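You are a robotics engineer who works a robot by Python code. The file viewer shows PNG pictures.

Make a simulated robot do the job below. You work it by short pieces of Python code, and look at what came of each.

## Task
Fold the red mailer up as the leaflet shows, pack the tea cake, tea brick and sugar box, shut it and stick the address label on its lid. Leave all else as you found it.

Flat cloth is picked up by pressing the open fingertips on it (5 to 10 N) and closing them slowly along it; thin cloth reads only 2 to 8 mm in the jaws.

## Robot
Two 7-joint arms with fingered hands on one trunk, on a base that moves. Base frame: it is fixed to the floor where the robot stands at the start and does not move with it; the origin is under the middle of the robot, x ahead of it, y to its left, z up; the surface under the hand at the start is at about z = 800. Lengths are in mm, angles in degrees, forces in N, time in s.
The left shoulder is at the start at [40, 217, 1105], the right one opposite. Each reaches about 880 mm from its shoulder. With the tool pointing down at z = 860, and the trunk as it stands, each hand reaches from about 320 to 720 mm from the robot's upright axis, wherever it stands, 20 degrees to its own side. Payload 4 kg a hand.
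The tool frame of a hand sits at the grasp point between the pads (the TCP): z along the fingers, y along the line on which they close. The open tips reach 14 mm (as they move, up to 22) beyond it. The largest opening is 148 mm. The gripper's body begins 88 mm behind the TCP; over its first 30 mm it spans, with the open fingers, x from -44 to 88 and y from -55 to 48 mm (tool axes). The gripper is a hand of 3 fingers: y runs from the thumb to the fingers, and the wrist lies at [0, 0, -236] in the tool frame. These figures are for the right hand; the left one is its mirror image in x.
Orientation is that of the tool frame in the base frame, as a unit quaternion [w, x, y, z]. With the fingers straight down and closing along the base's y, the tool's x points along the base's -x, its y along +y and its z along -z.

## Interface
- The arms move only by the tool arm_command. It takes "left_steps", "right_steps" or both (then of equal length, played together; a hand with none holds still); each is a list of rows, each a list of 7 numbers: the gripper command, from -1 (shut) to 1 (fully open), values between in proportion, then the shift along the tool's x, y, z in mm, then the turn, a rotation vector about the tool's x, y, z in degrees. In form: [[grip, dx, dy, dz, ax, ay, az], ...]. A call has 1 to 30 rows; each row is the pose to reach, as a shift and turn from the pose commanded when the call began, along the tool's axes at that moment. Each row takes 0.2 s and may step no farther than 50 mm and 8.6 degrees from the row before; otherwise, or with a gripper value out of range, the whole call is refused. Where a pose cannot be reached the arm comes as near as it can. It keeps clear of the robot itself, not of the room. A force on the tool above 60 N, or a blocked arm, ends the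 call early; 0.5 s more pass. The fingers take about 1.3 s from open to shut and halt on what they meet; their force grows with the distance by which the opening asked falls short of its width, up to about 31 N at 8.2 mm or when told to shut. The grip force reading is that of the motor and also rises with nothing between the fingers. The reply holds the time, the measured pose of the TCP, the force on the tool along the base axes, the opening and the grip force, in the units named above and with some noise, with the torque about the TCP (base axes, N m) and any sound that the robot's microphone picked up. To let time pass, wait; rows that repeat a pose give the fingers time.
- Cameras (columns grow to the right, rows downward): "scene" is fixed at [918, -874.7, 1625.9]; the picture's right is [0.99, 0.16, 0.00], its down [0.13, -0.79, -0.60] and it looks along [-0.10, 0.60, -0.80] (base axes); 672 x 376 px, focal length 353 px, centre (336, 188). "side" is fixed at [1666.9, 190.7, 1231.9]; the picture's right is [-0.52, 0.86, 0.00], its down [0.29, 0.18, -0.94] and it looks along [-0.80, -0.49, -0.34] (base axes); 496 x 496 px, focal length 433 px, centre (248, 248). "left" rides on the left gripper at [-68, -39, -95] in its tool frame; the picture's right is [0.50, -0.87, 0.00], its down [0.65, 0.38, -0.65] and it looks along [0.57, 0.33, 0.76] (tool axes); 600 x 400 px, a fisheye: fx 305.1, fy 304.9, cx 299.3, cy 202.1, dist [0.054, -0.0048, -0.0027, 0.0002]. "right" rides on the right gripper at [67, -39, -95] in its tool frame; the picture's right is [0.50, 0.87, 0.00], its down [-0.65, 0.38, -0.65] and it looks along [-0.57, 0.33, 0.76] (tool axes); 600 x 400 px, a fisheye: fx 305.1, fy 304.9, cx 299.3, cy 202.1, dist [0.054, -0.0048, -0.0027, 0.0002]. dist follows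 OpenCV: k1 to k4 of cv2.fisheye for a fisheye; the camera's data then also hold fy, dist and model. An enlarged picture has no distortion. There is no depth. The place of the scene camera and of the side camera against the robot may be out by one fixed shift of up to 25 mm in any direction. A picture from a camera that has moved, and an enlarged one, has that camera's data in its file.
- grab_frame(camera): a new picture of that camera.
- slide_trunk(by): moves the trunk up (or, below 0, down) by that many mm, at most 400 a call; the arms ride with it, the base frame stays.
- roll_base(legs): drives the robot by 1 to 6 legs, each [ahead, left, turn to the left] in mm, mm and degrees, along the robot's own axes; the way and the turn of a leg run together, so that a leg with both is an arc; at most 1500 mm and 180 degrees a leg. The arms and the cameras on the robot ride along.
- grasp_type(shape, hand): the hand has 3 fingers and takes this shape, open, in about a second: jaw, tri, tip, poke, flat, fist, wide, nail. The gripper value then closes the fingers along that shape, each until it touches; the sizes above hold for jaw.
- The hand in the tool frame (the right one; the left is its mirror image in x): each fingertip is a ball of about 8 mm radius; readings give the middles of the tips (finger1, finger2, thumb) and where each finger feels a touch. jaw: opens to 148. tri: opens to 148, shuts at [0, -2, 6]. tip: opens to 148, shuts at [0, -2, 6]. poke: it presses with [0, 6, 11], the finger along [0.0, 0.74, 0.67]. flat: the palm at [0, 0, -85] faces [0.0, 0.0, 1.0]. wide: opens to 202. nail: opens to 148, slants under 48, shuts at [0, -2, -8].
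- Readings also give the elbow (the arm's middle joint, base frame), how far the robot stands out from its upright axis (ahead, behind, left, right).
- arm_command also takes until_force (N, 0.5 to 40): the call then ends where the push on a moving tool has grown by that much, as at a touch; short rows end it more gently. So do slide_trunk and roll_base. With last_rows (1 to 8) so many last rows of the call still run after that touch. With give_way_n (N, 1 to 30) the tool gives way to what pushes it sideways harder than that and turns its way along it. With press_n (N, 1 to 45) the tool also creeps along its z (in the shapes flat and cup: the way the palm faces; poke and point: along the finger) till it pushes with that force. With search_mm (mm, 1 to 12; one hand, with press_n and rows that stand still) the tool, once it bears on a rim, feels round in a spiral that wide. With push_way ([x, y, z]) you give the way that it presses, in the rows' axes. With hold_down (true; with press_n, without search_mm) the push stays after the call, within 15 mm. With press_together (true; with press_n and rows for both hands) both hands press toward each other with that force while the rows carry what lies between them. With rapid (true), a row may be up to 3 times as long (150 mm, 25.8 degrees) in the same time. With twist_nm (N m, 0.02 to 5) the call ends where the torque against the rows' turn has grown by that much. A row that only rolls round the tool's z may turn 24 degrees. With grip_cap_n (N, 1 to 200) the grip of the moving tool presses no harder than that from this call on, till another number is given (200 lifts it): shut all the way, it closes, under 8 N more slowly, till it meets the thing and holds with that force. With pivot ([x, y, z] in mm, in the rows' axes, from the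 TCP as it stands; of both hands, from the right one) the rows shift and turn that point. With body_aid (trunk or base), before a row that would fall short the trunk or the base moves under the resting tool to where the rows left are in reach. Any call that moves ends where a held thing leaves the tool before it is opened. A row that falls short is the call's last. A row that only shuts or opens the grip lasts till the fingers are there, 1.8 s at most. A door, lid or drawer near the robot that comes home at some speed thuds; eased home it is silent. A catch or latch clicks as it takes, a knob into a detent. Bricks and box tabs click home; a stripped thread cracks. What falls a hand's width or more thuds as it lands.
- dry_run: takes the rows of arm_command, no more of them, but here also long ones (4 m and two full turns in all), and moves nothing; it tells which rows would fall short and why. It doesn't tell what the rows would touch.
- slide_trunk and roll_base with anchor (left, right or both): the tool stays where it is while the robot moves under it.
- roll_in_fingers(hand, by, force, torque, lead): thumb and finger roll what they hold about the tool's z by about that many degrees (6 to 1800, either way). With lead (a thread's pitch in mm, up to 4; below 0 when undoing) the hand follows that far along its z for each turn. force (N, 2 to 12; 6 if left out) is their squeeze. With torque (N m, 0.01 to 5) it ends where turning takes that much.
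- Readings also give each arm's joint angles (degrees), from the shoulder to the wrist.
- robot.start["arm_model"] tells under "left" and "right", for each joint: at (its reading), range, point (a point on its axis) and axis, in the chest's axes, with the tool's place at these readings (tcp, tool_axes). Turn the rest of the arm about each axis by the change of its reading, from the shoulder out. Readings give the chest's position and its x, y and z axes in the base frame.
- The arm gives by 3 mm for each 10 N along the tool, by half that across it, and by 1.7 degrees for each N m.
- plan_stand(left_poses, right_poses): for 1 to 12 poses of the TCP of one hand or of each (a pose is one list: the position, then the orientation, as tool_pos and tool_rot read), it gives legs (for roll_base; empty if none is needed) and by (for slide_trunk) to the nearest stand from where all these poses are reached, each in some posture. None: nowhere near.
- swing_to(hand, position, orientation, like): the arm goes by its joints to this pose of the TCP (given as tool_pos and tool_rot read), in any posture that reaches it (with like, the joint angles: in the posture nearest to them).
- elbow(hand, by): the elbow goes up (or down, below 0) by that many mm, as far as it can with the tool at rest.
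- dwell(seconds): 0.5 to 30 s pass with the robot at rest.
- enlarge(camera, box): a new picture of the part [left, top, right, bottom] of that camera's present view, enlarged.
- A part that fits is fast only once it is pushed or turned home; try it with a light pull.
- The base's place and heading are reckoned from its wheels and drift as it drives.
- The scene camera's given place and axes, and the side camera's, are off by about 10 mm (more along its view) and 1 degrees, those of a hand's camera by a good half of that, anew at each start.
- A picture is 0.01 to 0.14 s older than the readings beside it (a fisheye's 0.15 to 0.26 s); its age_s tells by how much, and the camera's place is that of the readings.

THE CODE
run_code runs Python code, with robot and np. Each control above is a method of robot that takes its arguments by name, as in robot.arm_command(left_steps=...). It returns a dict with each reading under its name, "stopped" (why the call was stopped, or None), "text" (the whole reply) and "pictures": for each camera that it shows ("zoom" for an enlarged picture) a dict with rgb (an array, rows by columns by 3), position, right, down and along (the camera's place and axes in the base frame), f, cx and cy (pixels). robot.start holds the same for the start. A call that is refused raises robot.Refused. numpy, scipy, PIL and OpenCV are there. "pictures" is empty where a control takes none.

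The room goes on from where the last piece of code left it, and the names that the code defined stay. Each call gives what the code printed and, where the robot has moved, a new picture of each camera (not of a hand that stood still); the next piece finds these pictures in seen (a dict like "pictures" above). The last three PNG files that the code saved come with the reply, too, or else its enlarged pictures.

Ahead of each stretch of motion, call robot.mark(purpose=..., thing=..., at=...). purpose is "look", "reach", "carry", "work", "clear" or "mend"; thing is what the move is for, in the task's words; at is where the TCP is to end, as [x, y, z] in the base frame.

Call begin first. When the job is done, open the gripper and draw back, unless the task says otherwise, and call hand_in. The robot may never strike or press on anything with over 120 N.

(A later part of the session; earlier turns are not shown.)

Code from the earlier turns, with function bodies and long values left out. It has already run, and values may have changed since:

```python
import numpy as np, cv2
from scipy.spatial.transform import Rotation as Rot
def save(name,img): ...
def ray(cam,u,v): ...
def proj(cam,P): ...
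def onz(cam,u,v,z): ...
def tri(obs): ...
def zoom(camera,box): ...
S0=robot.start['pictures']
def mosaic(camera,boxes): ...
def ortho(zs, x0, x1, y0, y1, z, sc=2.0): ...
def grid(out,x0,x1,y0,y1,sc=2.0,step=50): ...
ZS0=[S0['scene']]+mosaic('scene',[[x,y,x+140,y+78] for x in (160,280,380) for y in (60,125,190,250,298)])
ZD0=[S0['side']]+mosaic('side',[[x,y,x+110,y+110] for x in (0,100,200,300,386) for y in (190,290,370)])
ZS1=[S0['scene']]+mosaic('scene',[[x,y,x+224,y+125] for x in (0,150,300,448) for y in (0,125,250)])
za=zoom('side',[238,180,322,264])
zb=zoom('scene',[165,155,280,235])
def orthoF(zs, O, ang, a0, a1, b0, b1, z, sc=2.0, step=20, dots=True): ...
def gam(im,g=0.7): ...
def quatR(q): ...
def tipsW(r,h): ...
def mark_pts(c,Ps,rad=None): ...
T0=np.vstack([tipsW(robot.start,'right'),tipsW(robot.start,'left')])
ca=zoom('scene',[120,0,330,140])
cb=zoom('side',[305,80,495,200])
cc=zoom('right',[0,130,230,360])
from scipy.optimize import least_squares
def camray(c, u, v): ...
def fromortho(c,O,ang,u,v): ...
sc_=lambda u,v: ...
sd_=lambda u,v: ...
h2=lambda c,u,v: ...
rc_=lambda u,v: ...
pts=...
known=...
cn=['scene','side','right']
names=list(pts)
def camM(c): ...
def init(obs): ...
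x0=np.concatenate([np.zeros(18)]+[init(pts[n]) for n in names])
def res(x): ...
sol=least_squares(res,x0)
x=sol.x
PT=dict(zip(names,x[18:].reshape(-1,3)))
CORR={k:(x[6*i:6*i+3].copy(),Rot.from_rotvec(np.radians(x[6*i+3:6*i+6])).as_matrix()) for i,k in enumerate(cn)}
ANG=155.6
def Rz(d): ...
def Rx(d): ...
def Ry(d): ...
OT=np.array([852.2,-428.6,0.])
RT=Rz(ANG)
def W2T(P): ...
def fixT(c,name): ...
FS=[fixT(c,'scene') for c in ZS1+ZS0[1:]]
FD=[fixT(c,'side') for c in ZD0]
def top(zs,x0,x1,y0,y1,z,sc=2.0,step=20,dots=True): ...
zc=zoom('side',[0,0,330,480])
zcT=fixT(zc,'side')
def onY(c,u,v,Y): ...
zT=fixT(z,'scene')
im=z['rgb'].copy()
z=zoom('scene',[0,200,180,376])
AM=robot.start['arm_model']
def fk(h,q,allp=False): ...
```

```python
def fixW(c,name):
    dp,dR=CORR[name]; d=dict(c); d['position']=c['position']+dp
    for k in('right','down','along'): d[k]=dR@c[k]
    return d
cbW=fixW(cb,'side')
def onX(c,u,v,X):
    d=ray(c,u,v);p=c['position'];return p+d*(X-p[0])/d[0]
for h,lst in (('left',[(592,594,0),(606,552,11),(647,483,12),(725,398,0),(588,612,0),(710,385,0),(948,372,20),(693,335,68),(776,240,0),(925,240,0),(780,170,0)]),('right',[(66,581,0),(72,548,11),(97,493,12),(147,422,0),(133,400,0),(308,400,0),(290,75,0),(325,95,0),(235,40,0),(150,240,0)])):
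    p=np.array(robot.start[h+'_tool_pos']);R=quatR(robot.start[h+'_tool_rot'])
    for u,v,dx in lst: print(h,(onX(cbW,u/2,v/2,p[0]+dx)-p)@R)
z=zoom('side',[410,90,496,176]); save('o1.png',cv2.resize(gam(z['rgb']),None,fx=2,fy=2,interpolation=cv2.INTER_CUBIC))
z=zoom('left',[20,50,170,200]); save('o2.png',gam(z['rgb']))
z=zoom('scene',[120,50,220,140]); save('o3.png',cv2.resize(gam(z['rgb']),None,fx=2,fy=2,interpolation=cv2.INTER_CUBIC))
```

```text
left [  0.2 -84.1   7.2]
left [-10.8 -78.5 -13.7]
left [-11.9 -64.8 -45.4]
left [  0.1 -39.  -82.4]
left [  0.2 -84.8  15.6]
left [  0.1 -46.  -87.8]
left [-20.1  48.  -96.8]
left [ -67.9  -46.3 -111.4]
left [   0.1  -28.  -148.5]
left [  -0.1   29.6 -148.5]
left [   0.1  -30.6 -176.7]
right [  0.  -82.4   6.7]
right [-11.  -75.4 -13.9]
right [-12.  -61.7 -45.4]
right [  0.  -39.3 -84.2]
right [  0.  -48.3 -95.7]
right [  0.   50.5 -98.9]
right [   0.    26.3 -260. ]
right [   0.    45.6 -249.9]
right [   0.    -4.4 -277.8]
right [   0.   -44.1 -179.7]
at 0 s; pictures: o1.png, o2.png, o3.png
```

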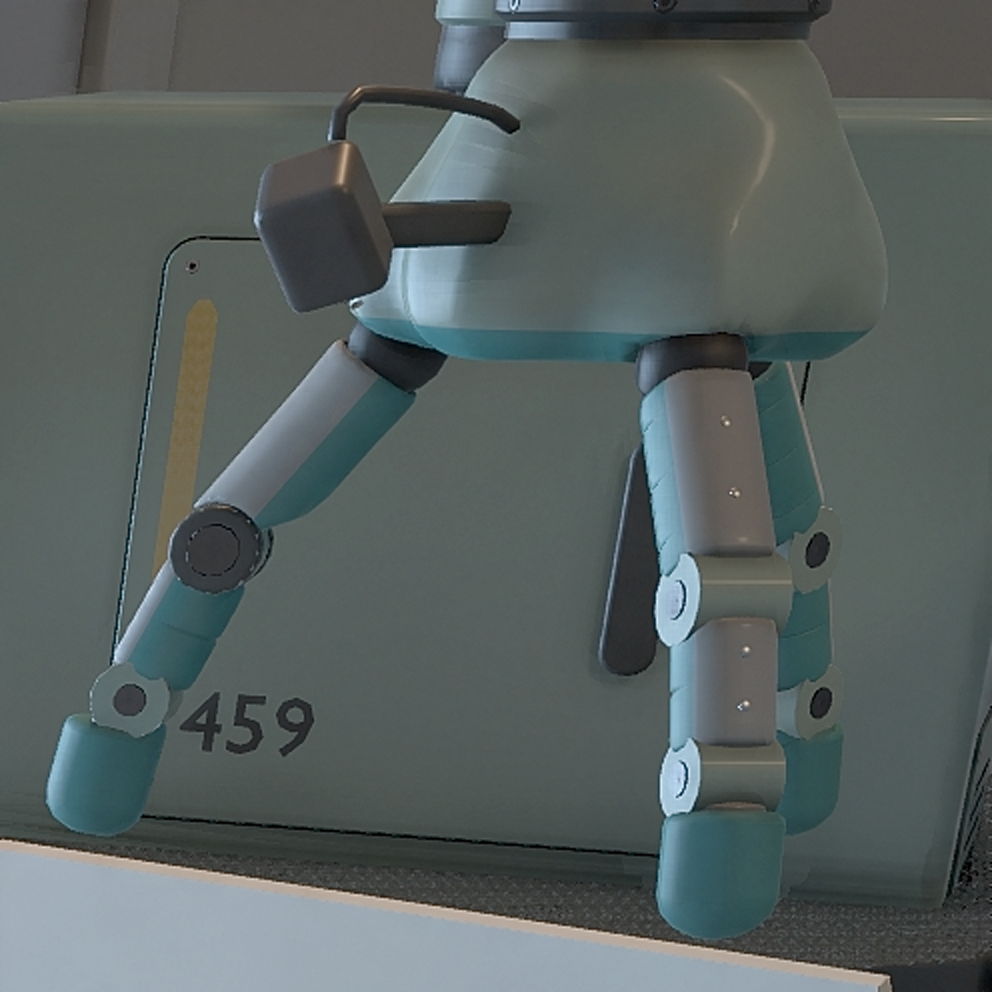

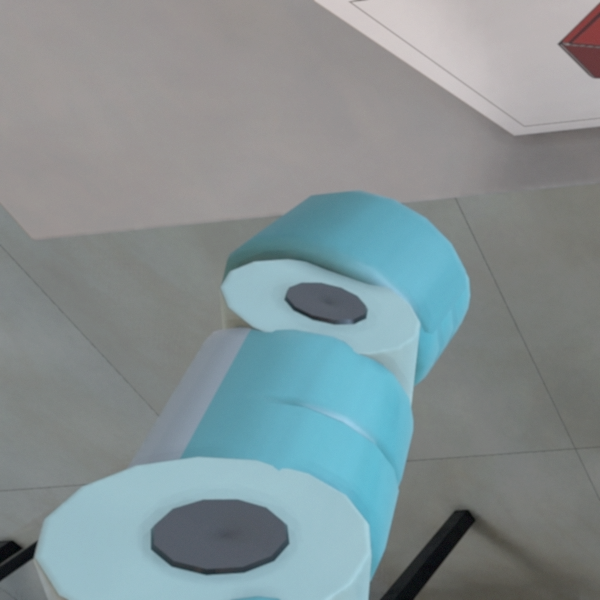

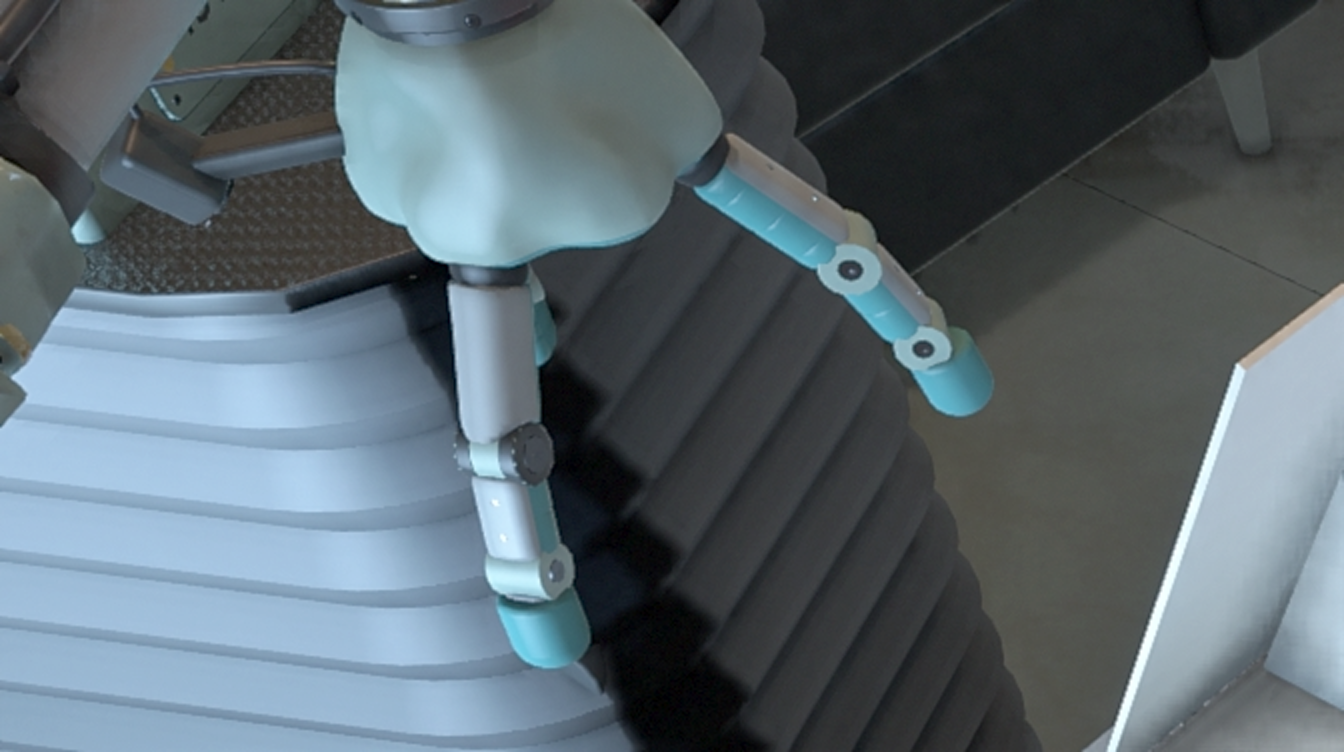

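```python
from scipy.spatial.transform import Slerp
ST=dict(robot.start)
BT={'R':RT.T.copy(),'t':-RT.T@OT}     # reckoned base frame -> table frame
def B2T(P): return np.asarray(P,float)@BT['R'].T+BT['t']
def T2B(P): return (np.asarray(P,float)-BT['t'])@BT['R']
def upd(r):
    for k,v in r.items():
        if k!='pictures': ST[k]=v
    return r
def pose(h): return B2T(ST[h+'_tool_pos']),BT['R']@quatR(ST[h+'_tool_rot'])
def unit(v): v=np.asarray(v,float); return v/np.linalg.norm(v)
def ori(z,y):
    z=unit(z); y=np.asarray(y,float); y=unit(y-z*(y@z)); return np.column_stack([np.cross(y,z),y,z])
def dirv(az,el): a,e=np.radians([az,el]); return np.array([np.cos(a)*np.cos(e),np.sin(a)*np.cos(e),np.sin(e)])
def rv(R): return np.degrees(Rot.from_matrix(R).as_rotvec())
def ik(h,p,R,q0,n=60):
    q=np.array(q0,float); rg=np.array(AM[h]['range'])
    for it in range(n):
        t,Rt,P,A=fk(h,q,True); e=np.concatenate([p-t,200*Rot.from_matrix(R@Rt.T).as_rotvec()])
        if np.linalg.norm(e)<0.3: break
        J=np.vstack([np.cross(A,t-P).T,200*A.T])
        w=np.clip(np.minimum(q-rg[:,0],rg[:,1]-q)/15,0.02,1)
        dq=w*((J*w).T@np.linalg.solve((J*w)@(J*w).T+100*np.eye(6),e)); dq=np.degrees(dq)
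        dq*=min(1,10/np.abs(dq).max()); q=np.clip(q+dq,rg[:,0],rg[:,1])
    return q,np.linalg.norm(e)
def chestT():
    return B2T(ST['chest position']),BT['R']@np.array(ST['chest axes']).T
def interp(p0,R0,g0,wps,mm=35,deg=7.5,ease=True):
    """wps: list of (p,R,g). Rounded polyline, rows of at most mm/deg"""
    Ps=[np.array(p0,float)];Rs=[R0];Gs=[g0]
    for p,R,g in wps:
        Ps.append(np.array(Ps[-1] if p is None else p,float));Rs.append(Rs[-1] if R is None else R);Gs.append(Gs[-1] if g is None else g)
    s=[0]
    for i in range(1,len(Ps)):
        s.append(s[-1]+max(np.linalg.norm(Ps[i]-Ps[i-1])/mm,np.linalg.norm(rv(Rs[i-1].T@Rs[i]))/deg,abs(Gs[i]-Gs[i-1])/0.5,1e-3))
    s=np.array(s); L=s[-1]
    if ease:
        n=int(np.ceil(L+1.0)); w=np.ones(n)
        if n>=3: w[0]=0.6;w[-1]=0.4
        u=np.cumsum(w)/w.sum()*L
    else:
        n=int(np.ceil(L-1e-6)); u=np.arange(1,n+1)/n*L
    u=np.minimum(u,L)
    from scipy.interpolate import PchipInterpolator
    Pi=PchipInterpolator(s,np.array(Ps))(u) if len(Ps)>2 else np.array([np.interp(u,s,np.array(Ps)[:,k]) for k in range(3)]).T
    Ri=Slerp(s,Rot.from_matrix(np.array(Rs)))(u).as_matrix(); Gi=np.interp(u,s,Gs)
    return list(zip(Pi,Ri,Gi))
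def simarm(h,path,q0=None,chest=None,show=True,every=3):
    cp,cR=chest if chest is not None else chestT(); q=np.array(ST[h+'_joint angles'] if q0 is None else q0,float); out=[]
    for i,(p,R,g) in enumerate(path):
        q,e=ik(h,cR.T@(p-cp),cR.T@R,q); P=fk(h,q,True)[2]@cR.T+cp; out.append((q,e,P))
        if show and (i%every==0 or i==len(path)-1 or e>2): print(i,'p',p.round(),'q',q.round(),'elb',P[3].round(),'e%.0f'%e)
    return out
ch=(np.array([-556,-30,1190.]),np.eye(3))
pL0=ch[0]+[495,70,-48]; RL0=quatR(robot.start['left_tool_rot'])
pR0=ch[0]+[376,-242,-80]
print('left hold, thumb to the rear; turn ccw')
RH=ori([0,0,-1],[1,0,0])
path=interp(pL0,RL0,1,[([20,0,880],RH,1),([20,0,817],RH,1)])
o=simarm('left',path,chest=ch)
path2=[(np.array([20,0,817])+np.array([-120,30,0])*k/12,Rz(15*k)@RH,1) for k in range(13)]
o=simarm('left',path2,q0=o[-1][0],chest=ch)
```

```text
left hold, thumb to the rear; turn ccw
0 p [ -54.   36. 1135.] q [ 115.   18.  -97.   83. -104.  115.  -68.] elb [-198.  273. 1341.] e0
3 p [ -22.   21. 1090.] q [ 111.   14. -100.   77. -105.  110.  -91.] elb [-181.  249. 1314.] e0
6 p [   2.    9. 1026.] q [ 104.   11. -103.   72. -106.  103. -112.] elb [-167.  231. 1276.] e0
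9 p [ 16.   2. 951.] q [  97.    9. -105.   68. -107.   96. -133.] elb [-158.  216. 1230.] e0
12 p [ 20.   0. 867.] q [  89.    7. -108.   64. -108.   88. -150.] elb [-155.  205. 1177.] e0
14 p [ 20.   0. 817.] q [  84.    6. -109.   60. -110.   84. -150.] elb [-158.  196. 1143.] e0
0 p [ 20.   0. 817.] q [  84.    6. -109.   60. -110.   84. -150.] elb [-158.  196. 1143.] e0
3 p [-10.   8. 817.] q [  83.   11. -105.   72. -116.   86.  -98.] elb [-160.  227. 1138.] e0
6 p [-40.  15. 817.] q [  80.   15. -100.   82. -125.   91.  -49.] elb [-167.  254. 1124.] e0
9 p [-70.  22. 817.] q [  75.   19.  -94.   90. -134.   98.   -2.] elb [-177.  276. 1101.] e0
12 p [-100.   30.  817.] q [  69.   21.  -87.   98. -143.  107.   43.] elb [-191.  293. 1071.] e0
at 0 s; pictures: none, as the robot has not moved
```

```python
ch=(np.array([-551,10,1204.]),np.eye(3))
pR0=ch[0]+[376,-242,-80]; RR0=quatR(robot.start['right_tool_rot'])
def arcpt(th,r,off,Y):  # rear wall at angle th; off = distance outside of mid plane
    t=np.radians(th); return np.array([-78-r*np.cos(t)-off*np.sin(t),Y,802.5+r*np.sin(t)-off*np.cos(t)])
for yv in ([0,0,1],[0,0,-1],[1,-1,0],[-1,1,0]):
  print('y',yv)
  wps=[([-230,-280,860],ori(dirv(40,-35),np.cross(dirv(40,-35),np.cross(yv,dirv(55,20))) if 0 else yv),-1),([-215,-190,750],ori(dirv(55,15),yv),-1),(arcpt(0,115,20,-40),ori(dirv(55,22),yv),-1),(arcpt(30,110,15,-40),ori(dirv(55,10),yv),-1),(arcpt(55,100,15,-40),ori(dirv(55,0),yv),-1),(arcpt(80,90,15,-40),ori(dirv(50,-10),yv),-1)]
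  o=simarm('right',interp(pR0,RR0,1,wps),chest=ch,every=5)
```

```text
y [0, 0, 1]
0 p [-181. -240. 1104.] q [  95.   56.  -67.  125. -123.  135.  115.] elb [-290. -492. 1236.] e0
5 p [-219. -276.  957.] q [  42.   91.  -55.  142. -115.   58.  153.] elb [-490. -571. 1202.] e0
8 p [-229. -280.  885.] q [ 108.   99. -147.  136. -127.   21.  172.] elb [-547. -569. 1169.] e7
9 p [-230. -280.  864.] q [  99.   96. -147.  130. -117.    2.  172.] elb [-534. -570. 1177.] e20
10 p [-230. -278.  844.] q [  82.   86. -147.  127.  -79.  -28.  146.] elb [-475. -568. 1175.] e0
12 p [-227. -262.  802.] q [  65.   69. -147.  110.  -86.  -64.  172.] elb [-393. -540. 1120.] e3
13 p [-225. -248.  783.] q [  45.   68. -125.  105.  -92.  -64.  172.] elb [-414. -534. 1079.] e17
14 p [-222. -232.  767.] q [  40.   63. -122.   99.  -92.  -71.  172.] elb [-406. -518. 1049.] e32
15 p [-219. -214.  756.] q [  36.   57. -120.   94.  -91.  -77.  172.] elb [-397. -499. 1021.] e45
16 p [-216. -195.  750.] q [  35.   54. -118.   90.  -93.  -81.  172.] elb [-393. -487. 1005.] e62
17 p [-212. -169.  751.] q [  34.   50. -118.   89.  -91.  -84.  172.] elb [-383. -468.  986.] e58
18 p [-208. -126.  756.] q [  31.   47. -112.   87.  -95.  -80.  172.] elb [-384. -452.  968.] e52
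19 p [-203.  -82.  763.] q [  32.   41. -112.   86.  -94.  -81.  172.] elb [-370. -425.  951.] e42
20 p [-197.  -49.  774.] q [  32.   37. -112.   85.  -92.  -82.  172.] elb [-359. -403.  939.] e34
21 p [-191.  -40.  788.] q [  34.   37. -112.   87.  -92.  -80.  172.] elb [-352. -402.  943.] e26
25 p [-119.  -40.  887.] q [   7.   40.  -42.  120. -144.   14.  171.] elb [-457. -426.  919.] e0
26 p [-108.  -40.  889.] q [   7.   38.  -40.  121. -148.   22.  171.] elb [-453. -417.  912.] e0
y [0, 0, -1]
0 p [-179. -236. 1116.] q [ 100.   53.  -72.  125. -124.  138.  109.] elb [-279. -480. 1257.] e0
4 p [-201. -260. 1062.] q [  96.   62.  -75.  144. -132.  125.   98.] elb [-323. -516. 1233.] e2
5 p [-205. -264. 1048.] q [  99.   65.  -82.  144. -130.  117.   94.] elb [-339. -525. 1238.] e16
6 p [-209. -267. 1034.] q [ 105.   68.  -93.  144. -129.  106.   90.] elb [-359. -534. 1246.] e29
7 p [-213. -270. 1020.] q [ 111.   72. -104.  144. -129.   96.   86.] elb [-381. -543. 1250.] e41
8 p [-216. -273. 1006.] q [ 116.   76. -115.  144. -129.   86.   80.] elb [-406. -552. 1247.] e50
9 p [-219. -275.  991.] q [ 119.   81. -122.  144. -132.   78.   72.] elb [-436. -562. 1231.] e56
10 p [-221. -276.  977.] q [ 115.   87. -124.  144. -135.   69.   64.] elb [-471. -569. 1208.] e59
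11 p [-223. -277.  963.] q [ 105.   93. -122.  144. -139.   58.   57.] elb [-505. -572. 1192.] e57
12 p [-225. -278.  948.] q [  93.   96. -119.  144. -147.   46.   57.] elb [-526. -571. 1191.] e50
13 p [-227. -279.  934.] q [  87.   97. -121.  144. -160.   37.   61.] elb [-534. -571. 1191.] e40
14 p [-228. -280.  919.] q [ 110.  100. -147.  144. -164.   35.   53.] elb [-554. -568. 1165.] e27
15 p [-229. -280.  904.] q [ 108.  101. -147.  144. -164.   32.   47.] elb [-561. -567. 1164.] e14
16 p [-230. -280.  890.] q [ 105.  101. -147.  142. -164.   25.   42.] elb [-559. -567. 1168.] e14
17 p [-230. -280.  875.] q [ 102.   99. -147.  137. -164.   16.   40.] elb [-548. -569. 1173.] e16
18 p [-230. -280.  860.] q [  99.   96. -147.  133. -164.    7.   38.] elb [-533. -570. 1177.] e19
20 p [-228. -270.  823.] q [  72.   76. -147.  117.  -89.  -49.  -14.] elb [-427. -557. 1150.] e0
25 p [-215. -192.  750.] q [  43.   37. -147.   69.  -62. -124.   30.] elb [-325. -410.  969.] e0
30 p [-191.  -40.  790.] q [  50.   22. -147.   80.  -56. -118.   12.] elb [-269. -328.  964.] e0
35 p [-108.  -40.  889.] q [  82.   34. -147.  121.  -42.  -73.  -25.] elb [-211. -397. 1138.] e0
y [1, -1, 0]
0 p [-179. -236. 1116.] q [  97.   54.  -69.  122. -122.  138.  114.] elb [-280. -483. 1248.] e0
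5 p [-205. -263. 1051.] q [  67.   70.  -48.  128. -110.  115.  147.] elb [-374. -542. 1169.] e0
10 p [-221. -276.  982.] q [   1.   67.   10.  132. -111.   99.  172.] elb [-485. -543. 1067.] e0
15 p [-229. -280.  910.] q [ -11.   27.   36.  134. -142.  124.  172.] elb [-549. -387.  888.] e0
20 p [-229. -273.  830.] q [ -20.    9.   39.  120. -127.   99.  172.] elb [-618. -282.  862.] e0
25 p [-216. -196.  750.] q [-14.  18.   6.  71. -73.  93. 115.] elb [-569. -320.  861.] e0
30 p [-192.  -40.  788.] q [-12.   2.  -0.  79. -77.  82. 117.] elb [-563. -219.  842.] e0
35 p [-108.  -40.  889.] q [  -2.  -20.   21.  121. -154.  101.  172.] elb [-497.  -93.  857.] e0
y [-1, 1, 0]
0 p [-181. -241. 1103.] q [  96.   56.  -69.  127. -124.  135.  112.] elb [-289. -491. 1242.] e0
3 p [-207. -268. 1006.] q [  74.   77.  -66.  144. -127.   98.  112.] elb [-405. -554. 1187.] e10
4 p [-214. -273.  977.] q [  70.   84.  -73.  144. -127.   79.  110.] elb [-451. -566. 1191.] e20
5 p [-220. -277.  950.] q [  65.   90.  -82.  144. -131.   59.  110.] elb [-488. -571. 1198.] e22
6 p [-224. -279.  924.] q [  59.   93.  -89.  144. -144.   41.  117.] elb [-508. -572. 1201.] e15
8 p [-229. -280.  877.] q [ 102.   97. -147.  138. -164.   19.  124.] elb [-537. -570. 1175.] e8
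9 p [-230. -280.  857.] q [  98.   96. -147.  132. -164.    5.  126.] elb [-532. -571. 1178.] e22
10 p [-229. -277.  837.] q [  79.   83. -147.  124.  -84.  -34.   62.] elb [-460. -566. 1169.] e0
15 p [-218. -209.  754.] q [  47.   42. -147.   77.  -69. -113.  109.] elb [-328. -440.  995.] e0
20 p [-196.  -46.  775.] q [  47.   21. -147.   75.  -54. -122.  103.] elb [-280. -321.  950.] e0
25 p [-119.  -40.  887.] q [  80.   35. -147.  120.  -46.  -75.   67.] elb [-216. -401. 1127.] e0
26 p [-108.  -40.  889.] q [  82.   34. -147.  121.  -42.  -73.   66.] elb [-211. -397. 1138.] e0
at 0 s; pictures: none, as the robot has not moved
```

```python
def baseT():
    x,y,h=ST['robot x, y, heading']; p=B2T([x,y,0]); return np.array([p[0],p[1],h+np.degrees(np.arctan2(BT['R'][1,0],BT['R'][0,0]))])
def leg(A,B):
    th=(B[2]-A[2]+180)%360-180; d=Rz(-A[2])[:2,:2]@(np.array(B[:2])-np.array(A[:2])); t=np.radians(th)
    if abs(t)>1e-6: d=Rz(-th/2)[:2,:2]@d*(t/2)/np.sin(t/2)
    return [float(round(d[0],1)),float(round(d[1],1)),float(round(th,2))]
def mark(purpose,thing,atT): robot.mark(purpose=purpose,thing=thing,at=[float(round(v)) for v in T2B(atT)])
mark('reach','red mailer',[-60,80,1156])
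r=upd(robot.slide_trunk(by=100)); print(r['stopped'],ST['right_tool_pos'],ST['left_tool_pos'])
l=leg(baseT(),[905,-735,180]);print(baseT(),l)
r=upd(robot.roll_base(legs=[l])); print(r['text']); print(baseT())
```

```text
None [382.3, -244.3, 1123.4] [499.7, 70.7, 1155.3]
[ 953.   -37.4 -155.8] [194.6, 677.1, -24.2]
clock: 6.3
left_tool_pos: [820.5, 486.4, 1155.9]
left_tool_rot: [-0.001, 0.215, 0.977, 0.002]
left_wrist_force: [0.1, 0.2, -0.2]
left_wrist_torque: [-0.01, -0.02, 0.02]
left_width: 147.6
left_gripper_force: 0.0
left_shape: jaw
left_fingertips: [[-70.6, 40.4, 6.9], [71.0, 41.5, 5.9], [0.0, -81.8, 6.3]]
left_joint angles: [116.5, 19.9, -96.2, 86.4, -104.3, 116.1, -62.5]
left_elbow: [793.4, 763.7, 1359.6]
right_tool_pos: [582.0, 251.1, 1122.8]
right_tool_rot: [-0.001, 0.216, 0.976, 0.001]
right_wrist_force: [0.9, 0.2, -0.1]
right_wrist_torque: [0.0, -0.02, 0.03]
right_width: 147.7
right_gripper_force: 0.1
right_shape: jaw
right_fingertips: [[70.7, 41.1, 6.3], [-71.6, 41.1, 6.6], [-0.4, -81.4, 5.5]]
right_joint angles: [100.8, 51.7, -71.0, 122.1, -123.0, 140.2, 111.0]
right_elbow: [388.2, 73.7, 1262.2]
trunk travel left (down, up): [-375.0, 131.0]
robot x, y, heading: [340.5, 637.4, -24.9]
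stands out: [595.0, 276.0, 380.0, 558.0]
chest position: [342.9, 629.8, 1204.7]
chest axes: [[0.9073, -0.4204, -0.0046], [0.4204, 0.9073, 0.0004], [0.0041, -0.0023, 1.0]]
[ 906.4 -759.4 -180.5]
at 6 s; pictures: scene, right, left, side
```

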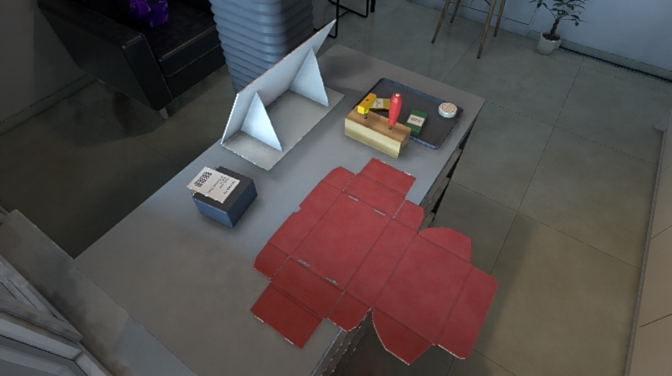

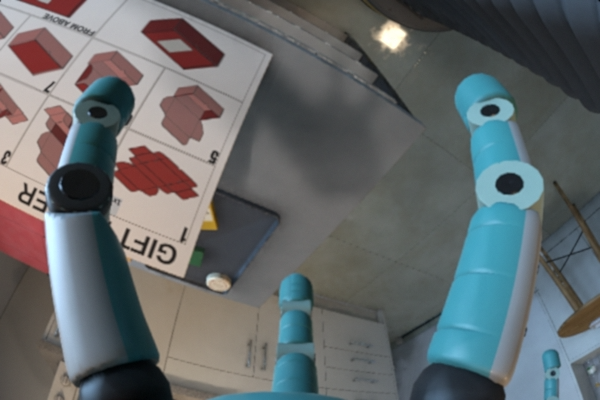

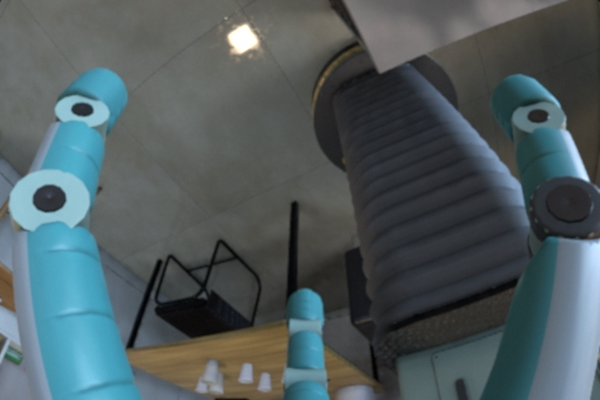

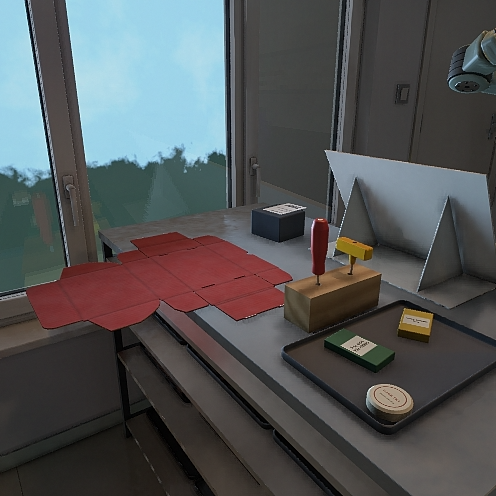

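```python
def camT(c,name=None):
    d=dict(c); d['position']=B2T(c['position'])
    for k in('right','down','along'): d[k]=BT['R']@c[k]
    return d
L=camT(seen['left'])
print('leg',onz(L,294,203,0),'leg2',onz(L,160,262,0),'chair',onz(L,221,240,0),onz(L,172,255,0))
print('top edge',[onz(L,u,v,750).round() for u,v in((285,321),(200,337),(128,349))])
print('table corner',onz(L,380,72,801))
zs=[camT(zoom('right',b)) for b in ([0,0,300,300],[0,60,150,210],[0,150,150,300],[100,100,250,250],[100,0,280,150])]
Bq=np.array([493,-476,801.]);e1=np.array([0,1,0.]);e2=unit(np.array([342,-476,1063])-Bq)
xs,ys=np.meshgrid(np.arange(-20,440,1/3),np.arange(320,-10,-1/3));P=Bq+xs[...,None]*e1+ys[...,None]*e2
out=np.zeros(P.shape[:2]+(3,),np.uint8)
for z in zs:
    uv=proj(z,P).astype(np.float32);m=(uv[...,0]>3)&(uv[...,0]<596)&(uv[...,1]>3)&(uv[...,1]<596)
    im=cv2.remap(z['rgb'],uv[...,0],uv[...,1],cv2.INTER_CUBIC);out[m]=im[m]
save('leaf2.png',gam(out))
```

```text
leg [ 1267.1 -1359.6     0. ] leg2 [ 1261.9 -2479.5     0. ] chair [ 1299.4 -1912.7     0. ] [ 1249.2 -2329.3     0. ]
top edge [array([ 1167., -1325.,   750.]), array([ 1141., -1724.,   750.]), array([ 1132., -2268.,   750.])]
table corner [ 513.6 -742.4  801. ]
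at 6 s; pictures: leaf2.png
```

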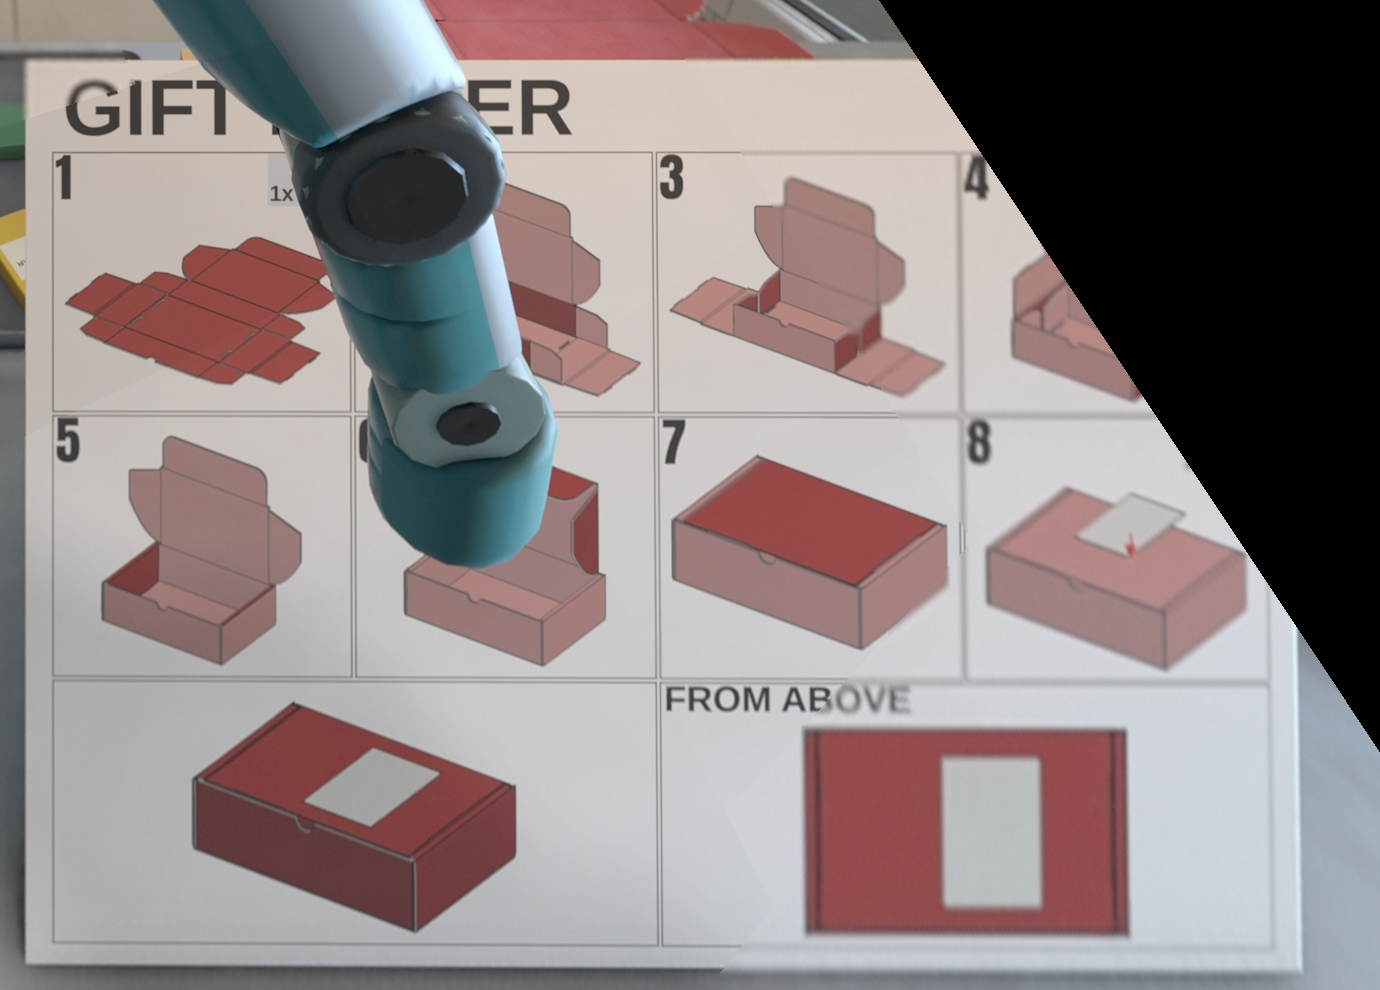

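```python
A=baseT()
P=[A,[512,-1135,90],[-160,-1135,90],[-565,-735,0],[-565,-450,0]]
legs=[leg(P[i],P[i+1]) for i in range(4)];print(legs)
mark('reach','red mailer',[-65,-380,1156])
r=upd(robot.roll_base(legs=legs)); print(r['stopped'],baseT(),pose('left')[0],pose('right')[0])
```

```text
[[12.1, 604.1, -89.5], [-0.0, 672.0, 0.0], [-3.9, 632.2, -90.0], [0.0, 285.0, 0.0]]
None [-546.1 -389.9   -3.4] [ -42.9 -350.3 1155.6] [-179.8 -655.9 1122.3]
at 20 s; pictures: scene, right, left, side
```

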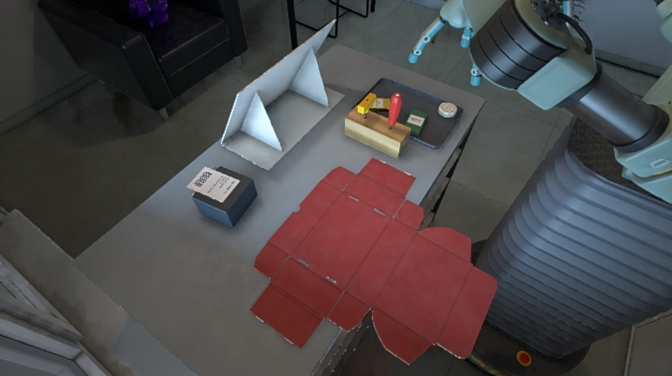

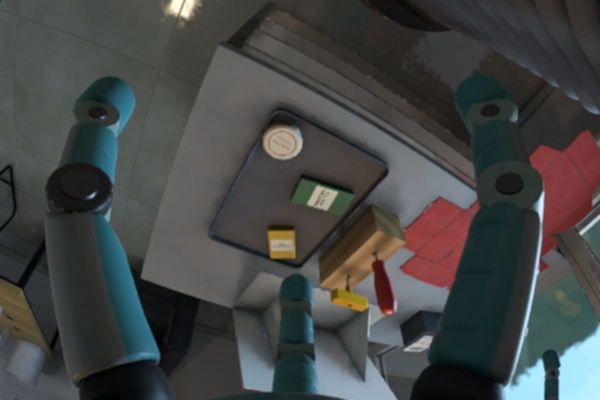

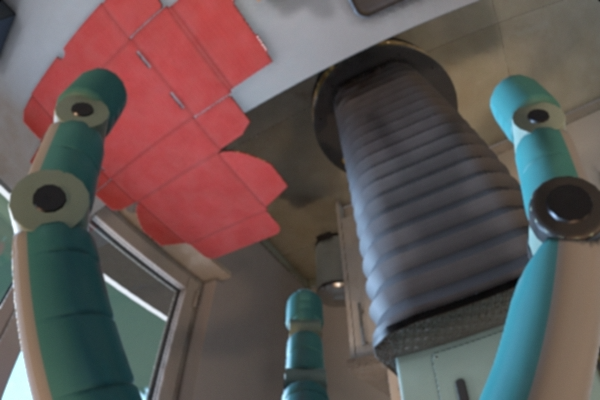

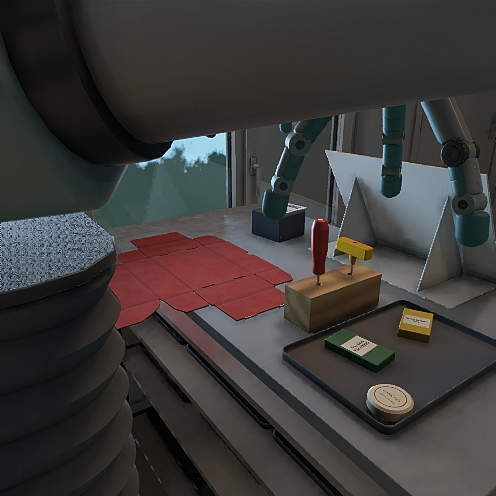

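```python
SEEN1=dict(seen); ST1=dict(ST)
zl=[seen['left']]+[zoom('left',b) for b in ([20,0,200,180],[130,0,310,180],[120,100,300,280])]
zr=[seen['right']]+[zoom('right',b) for b in ([130,20,430,320],[200,100,400,300],[380,120,580,320])]
save('o1.png',gam(top([camT(c) for c in zl],-400,180,-330,300,804,2,20)))
save('o2.png',gam(top([camT(c) for c in zr],-400,560,-800,300,804,1.2,50)))
TT=np.vstack([B2T(tipsW(ST,'right')),B2T(tipsW(ST,'left'))]);print(TT)
c1=zoom('scene',[390,0,550,100]);c2=zoom('side',[250,80,496,260])
a=mark_pts(fixT(c1,'scene'),TT);b=mark_pts(fixT(c2,'side'),TT)
im=np.zeros((496,672+496,3),np.uint8);im[:376,:672]=a;im[:,672:]=b;save('o3.png',gam(im))
```

```text
[[-247.9 -610.5 1116.2]
 [-105.8 -619.2 1115.8]
 [-184.4 -737.1 1116.5]
 [  29.9 -314.1 1148.7]
 [-111.4 -304.7 1149.8]
 [ -47.7 -432.  1149.1]]
at 20 s; pictures: o1.png, o2.png, o3.png
```

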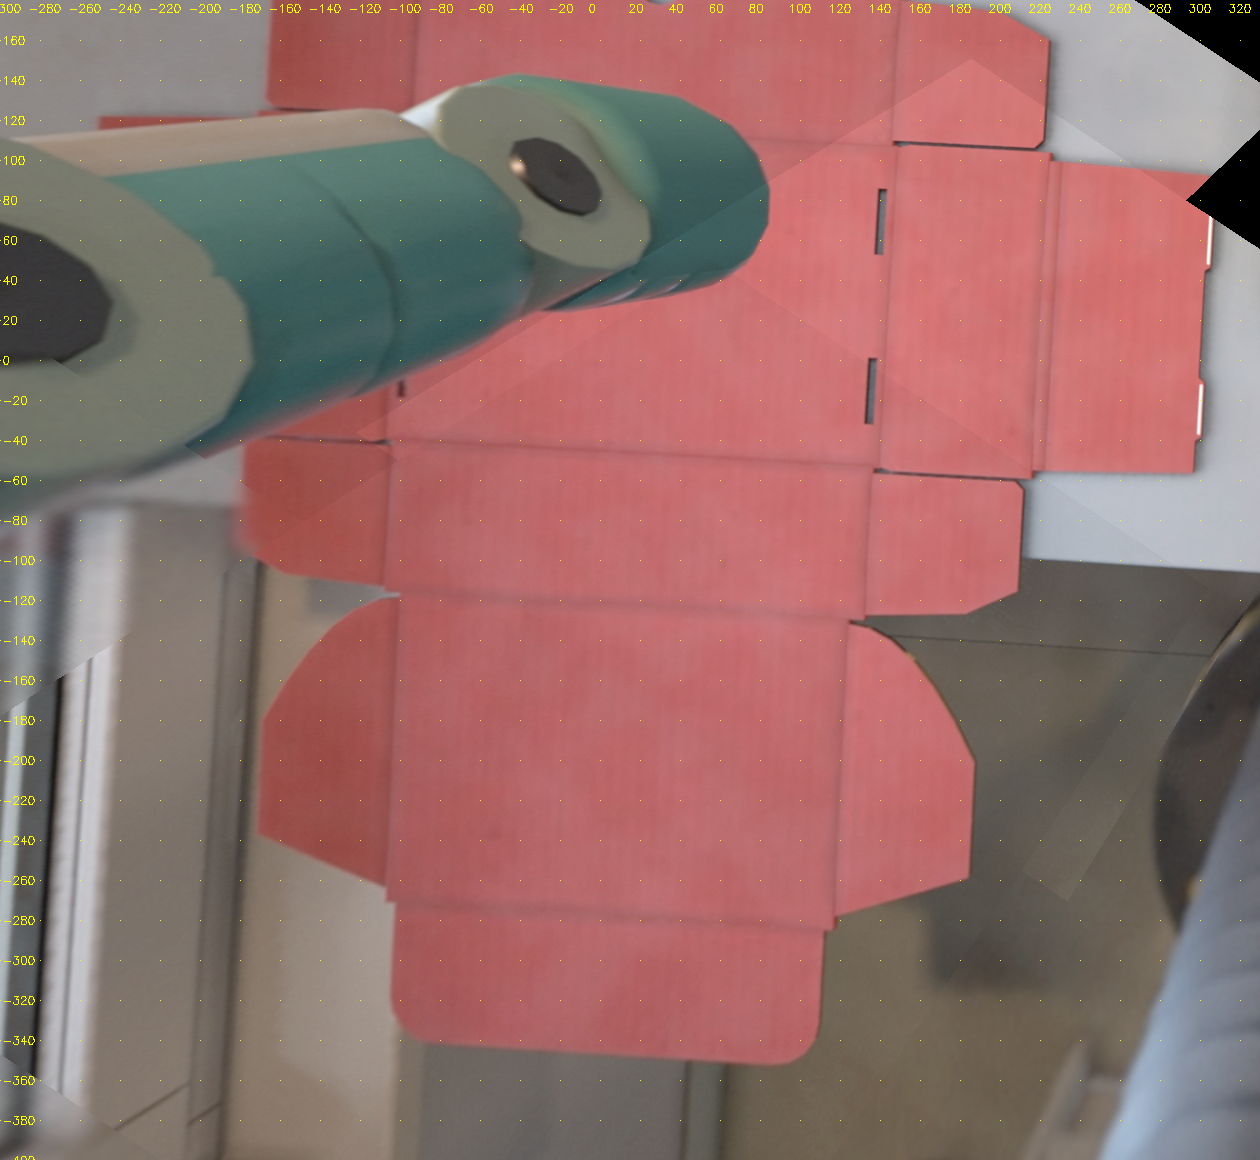

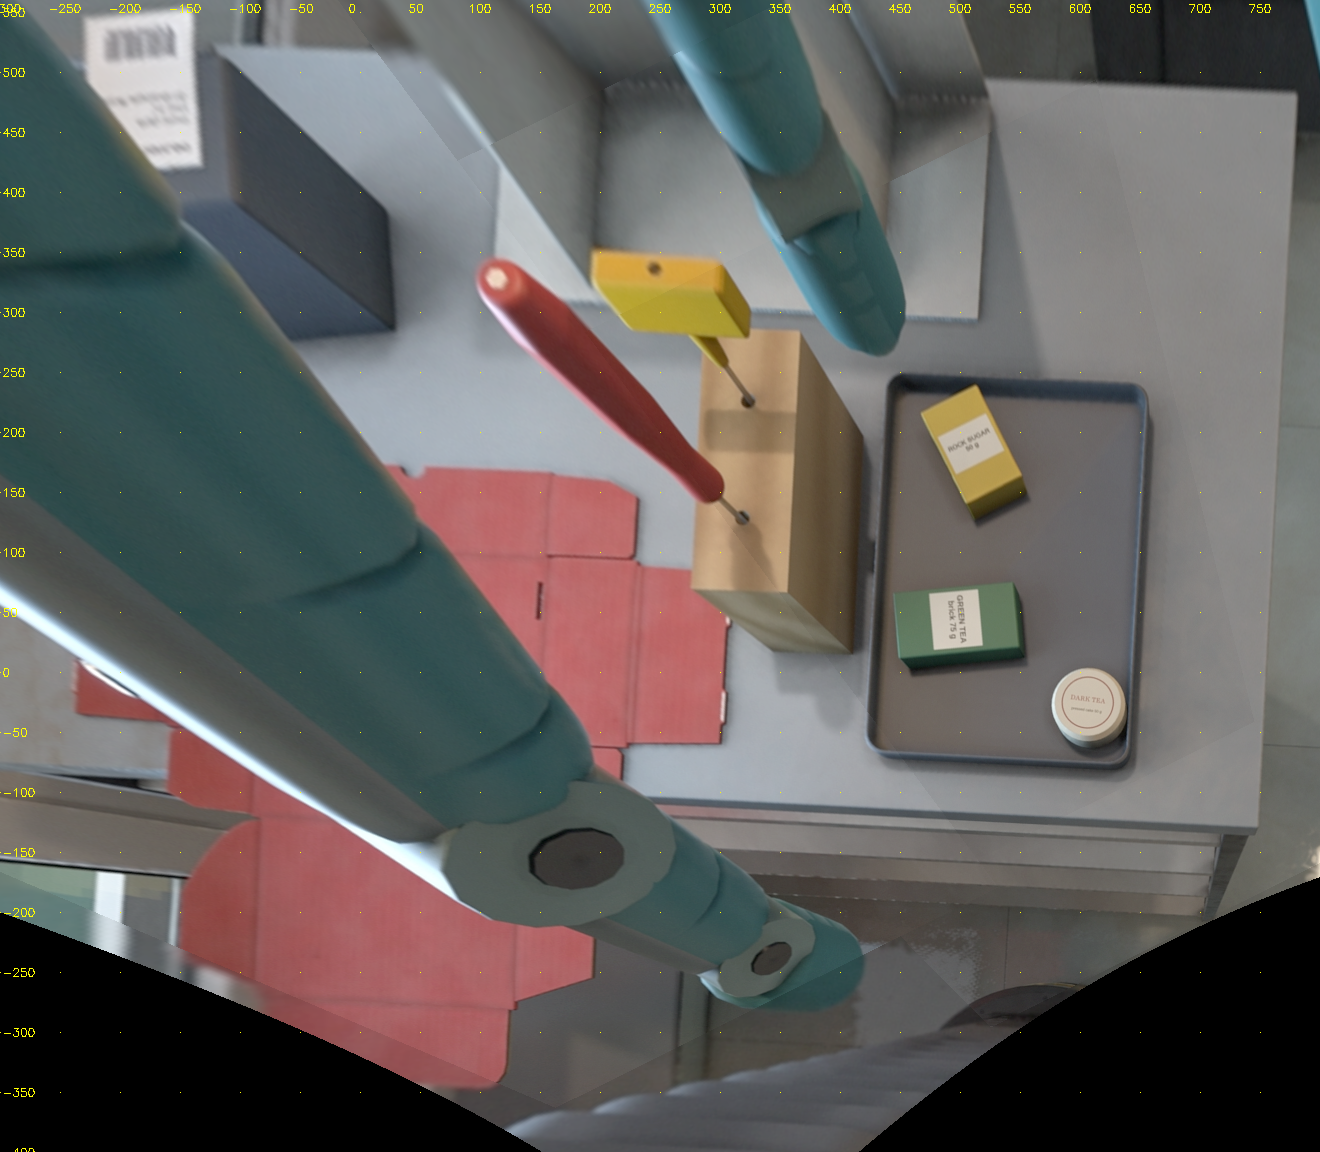

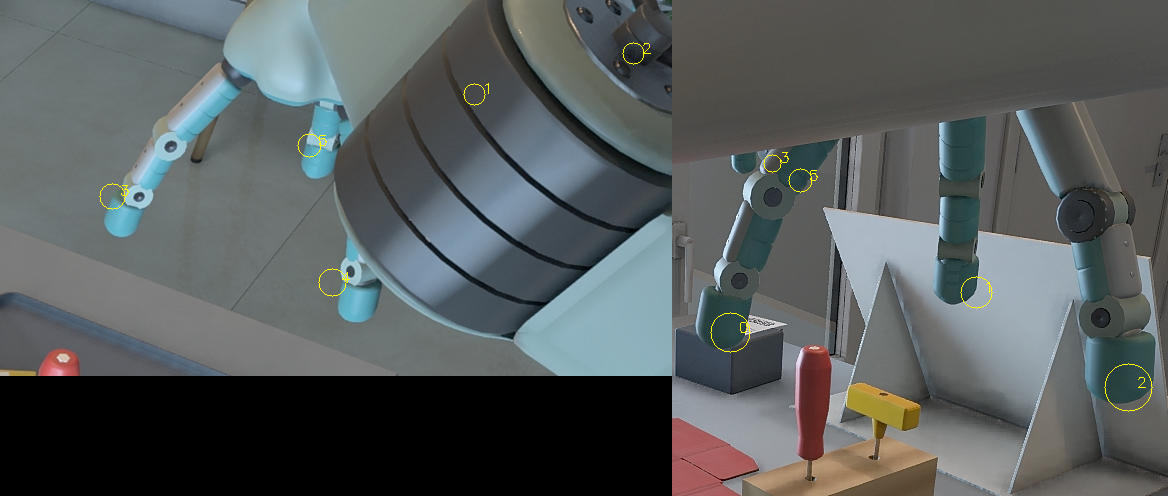

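```python
OBS=[]   # (camname, stand, pos, M, ray_cam, landmark name or ('B',point), sigma)
def addobs(name,stand,c,d,lm,s=0.7): OBS.append((name,stand,np.array(c['position'],float),camM(c),np.array(d),lm,s))
for n in pts:
    for k,d in pts[n]: addobs(k,0,S0[k],d,n)
for k,d,P in known: addobs(k,0,S0[k],d,('B',P),1.5)
def topray(cT,x1,y1,z,sc,u,v):
    P=np.array([x1-v/sc,y1-u/sc,z]); return camM(cT)@unit(P-cT['position'])
cl=SEEN1['left'];cr=SEEN1['right']
for n,(u,v) in dict(sLF=(881,221),sLR=(871,391),iLR=(1193,472),lidL=(834,930),lidR=(386,902),dustR=(258,834),dustL=(969,877),earLR=(1018,591),earLF=(1050,41),wallL=(864,620),wallR=(385,590)).items():
    addobs('left',1,cl,topray(camT(cl),180,300,804,2,u,v),n)
for n,(u,v) in dict(sLF=(540,601),iLR=(720,743),lidL=(516,1009),dustL=(594,978),earLF=(637,497),tabFL=(1297,93),tabNL=(1257,828),leafB2=(978,319),holeR=(742,518),holeY=(748,401),redtop=(497,277),yeltop=(654,268),lab_fl=(202,166),cakeC=(1087,702)).items():
    addobs('right',1,cr,topray(camT(cr),560,300,804,1.2,u,v),n,0.7 if n[:3]!='lab' else 2)
for n,(u,v) in dict(dustL=(282,268),earLR=(244,560),earLF=(243,1116),wallL=(399,521),wallR=(890,521)).items(): addobs('scene',0,S0['scene'],sc_(u,v)[1],n)
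for n,(u,v) in dict(dustL=(251,251),earLR=(225,552),earLF=(225,1121),wallL=(381,513),wallR=(886,516)).items(): addobs('side',0,S0['side'],sd_(u,v)[1],n)
for n,(u,v) in dict(tabFL=(1178,119),tabNL=(1175,655),leafB2=(959,297),holeR=(907,478),holeY=(907,399),redtop=(1046,427),yeltop=(977,363),cakeC=(1075,577)).items(): addobs('scene',0,S0['scene'],topray(FS[0],650,650,801,0.85,u,v),n,1.0)
for n,(u,v) in dict(leafB2=(979,277),holeR=(793,385),holeY=(793,305),redtop=(496,98),yeltop=(675,162),cakeC=(1060,528)).items(): addobs('side',0,S0['side'],topray(FD[0],650,750,801,0.8,u,v),n,1.0)
TB=np.vstack([tipsW(ST1,'right'),tipsW(ST1,'left')])
for i,(u,v) in {3:(121,223),4:(357,307),5:(316,167)}.items(): addobs('scene',1,S0['scene'],camray(c1,u,v),('B',TB[i]),1.2)
for i,(u,v) in {0:(720,330),1:(954,288),2:(1118,380)}.items(): addobs('side',1,S0['side'],camray(c2,u-672,v),('B',TB[i]),1.2)
CAMS=['scene','side','left','right']
CP=np.zeros((4,6)); STANDS={}; LM={}; ZFIX={}
def camfix(name,pos,M,cp):
    if name in('scene','side'): return W2T(pos+cp[:3]),M@Rot.from_rotvec(np.radians(cp[3:])).as_matrix().T@RT
    return pos+M.T@cp[:3],Rot.from_rotvec(np.radians(cp[3:])).as_matrix()@M
def standT(s): R=Rz(s[2])@RT.T; return R,-R@OT+np.array([s[0],s[1],0])
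def bundle(verbose=True):
    global CP
    lms=sorted({o[5] for o in OBS if isinstance(o[5],str)}); sts=sorted({o[1] for o in OBS}-{0})
    def rays(o,cp,S):
        p,M=camfix(o[0],o[2],o[3],cp[CAMS.index(o[0])]); R,t=S[o[1]]
        if o[0] in('left','right'): p=R@p+t; M=M@R.T
        return p,M
    S={s:standT(STANDS.get(s,[0,0,0])) for s in [0]+sts}
    for n in lms:
        if n not in LM:
            A=np.eye(3)*1e-6;b=np.zeros(3)
            for o in OBS:
                if isinstance(o[5],str) and o[5]==n:
                    p,M=rays(o,CP,S);w=M.T@o[4];Q=np.eye(3)-np.outer(w,w);A+=Q;b+=Q@p
            LM[n]=np.linalg.solve(A,b)
    x0=np.concatenate([CP.ravel()]+[STANDS.get(s,np.zeros(3)) for s in sts]+[LM[n] for n in lms])
    flat=[n for n in('sLF','sRR','sLR','sRF','iLF','iLR','iRF','earLR','earLF') if n in lms]
    def f(x):
        cp=x[:24].reshape(4,6); S={0:standT([0,0,0])}
        for i,s in enumerate(sts): S[s]=standT(x[24+3*i:27+3*i])
        X=dict(zip(lms,x[24+3*len(sts):].reshape(-1,3))); r=[]
        for o in OBS:
            p,M=rays(o,cp,S); P=X[o[5]] if isinstance(o[5],str) else S[o[1]][0]@o[5][1]+S[o[1]][1]
            q=M@(P-p); r.append((q-o[4]*np.linalg.norm(q))/o[6])
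        zf=np.array([X[n][2] for n in flat]); r.append((zf-zf.mean())/0.3)
        if 'top' in ZFIX: r.append([(zf.mean()-ZFIX['top'])/0.3])
        r+=[cp[:2,:3].ravel()/25,cp[:2,3:].ravel()/1,cp[2:,:3].ravel()/4,cp[2:,3:].ravel()/0.6]
        return np.concatenate(r)
    sol=least_squares(f,x0,loss='soft_l1',f_scale=1.5);x=sol.x;CP=x[:24].reshape(4,6)
    for i,s in enumerate(sts): STANDS[s]=x[24+3*i:27+3*i]
    LM.update(zip(lms,x[24+3*len(sts):].reshape(-1,3)))
    if verbose:
        print(np.array2string(CP,precision=2),STANDS,sol.cost)
        e=np.linalg.norm(sol.fun[:3*len(OBS)].reshape(-1,3),axis=1)
        print([(OBS[i][0],OBS[i][1],OBS[i][5] if isinstance(OBS[i][5],str) else 'tip',round(e[i],1)) for i in np.argsort(-e)[:8]])
def cT(c,name):
    p,M=camfix(name,np.array(c['position'],float),camM(c),CP[CAMS.index(name)])
    if name in('left','right'): p=B2T(p); M=M@BT['R'].T
    d=dict(c); d['position']=p; d['right'],d['down'],d['along']=M; return d
def setstand(s): BT['R'],BT['t']=standT(STANDS[s])
bundle(); setstand(1)
for n in LM: print(n,LM[n])
print(baseT())
```

```text
[[-17.9    6.57 -23.93  -0.3   -0.26   0.04]
 [-38.64 -17.02 -23.81   0.11   0.02  -0.32]
 [ -1.68  -3.23  12.68  -0.19   0.54   0.49]
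 [  3.28   0.54  -2.26   0.59   0.13  -0.29]] {1: array([-32.6,  18.7,   3. ])} 30.25131556030923
[('side', 0, 'wallR', np.float64(2.6)), ('side', 0, 'tip', np.float64(2.0)), ('scene', 0, 'tip', np.float64(1.8)), ('side', 0, 'tip', np.float64(1.7)), ('scene', 0, 'wallR', np.float64(1.6)), ('scene', 1, 'tip', np.float64(1.6)), ('scene', 1, 'tip', np.float64(1.5)), ('side', 0, 'tip', np.float64(1.3))]
cakeC [ -32.8 -587.8  823.3]
dustL [-273.9 -175.9  802.7]
dustR [-273.5  175.8  802.7]
earLF [ 135.2 -192.5  804.7]
earLR [-133.2 -192.3  804.9]
holeR [  61.7 -347.6  871.6]
holeY [ 145.7 -347.2  871.5]
iLF [  73.5 -274.3  804.9]
iLR [ -70.9 -274.7  804.8]
iRF [ 73.8 274.6 804.9]
lab_fl [292.3  47.  876.3]
lab_fr [282.4 120.7 876.3]
lab_nl [404.5  63.  875.4]
lab_nr [394.3 136.9 874.9]
leafB [301.5 -60.  802.5]
leafB2 [ 299.1 -474.9  804.8]
leafTL [ 340.9 -474.6 1063.6]
leafTR [ 343.3  -59.6 1063.1]
lidL [-303.3 -111.1  802.3]
lidR [-303.5  111.6  801.7]
redtop [  57.8 -347.4  995.9]
sLF [  43.  -115.3  804.9]
sLR [ -40.  -115.2  804.9]
sRF [ 43.1 115.6 804.8]
sRR [-39.6 115.7 804.9]
tabFL [ 509.7 -736.2  801.2]
tabNL [-121.  -730.9  802.4]
wallL [-151.3 -118.   804.5]
wallR [-150.   118.7  804.3]
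yeltop [ 147.6 -350.7  936.8]
[-557.5 -399.4   -0.4]
at 20 s; pictures: none, as the robot has not moved
```

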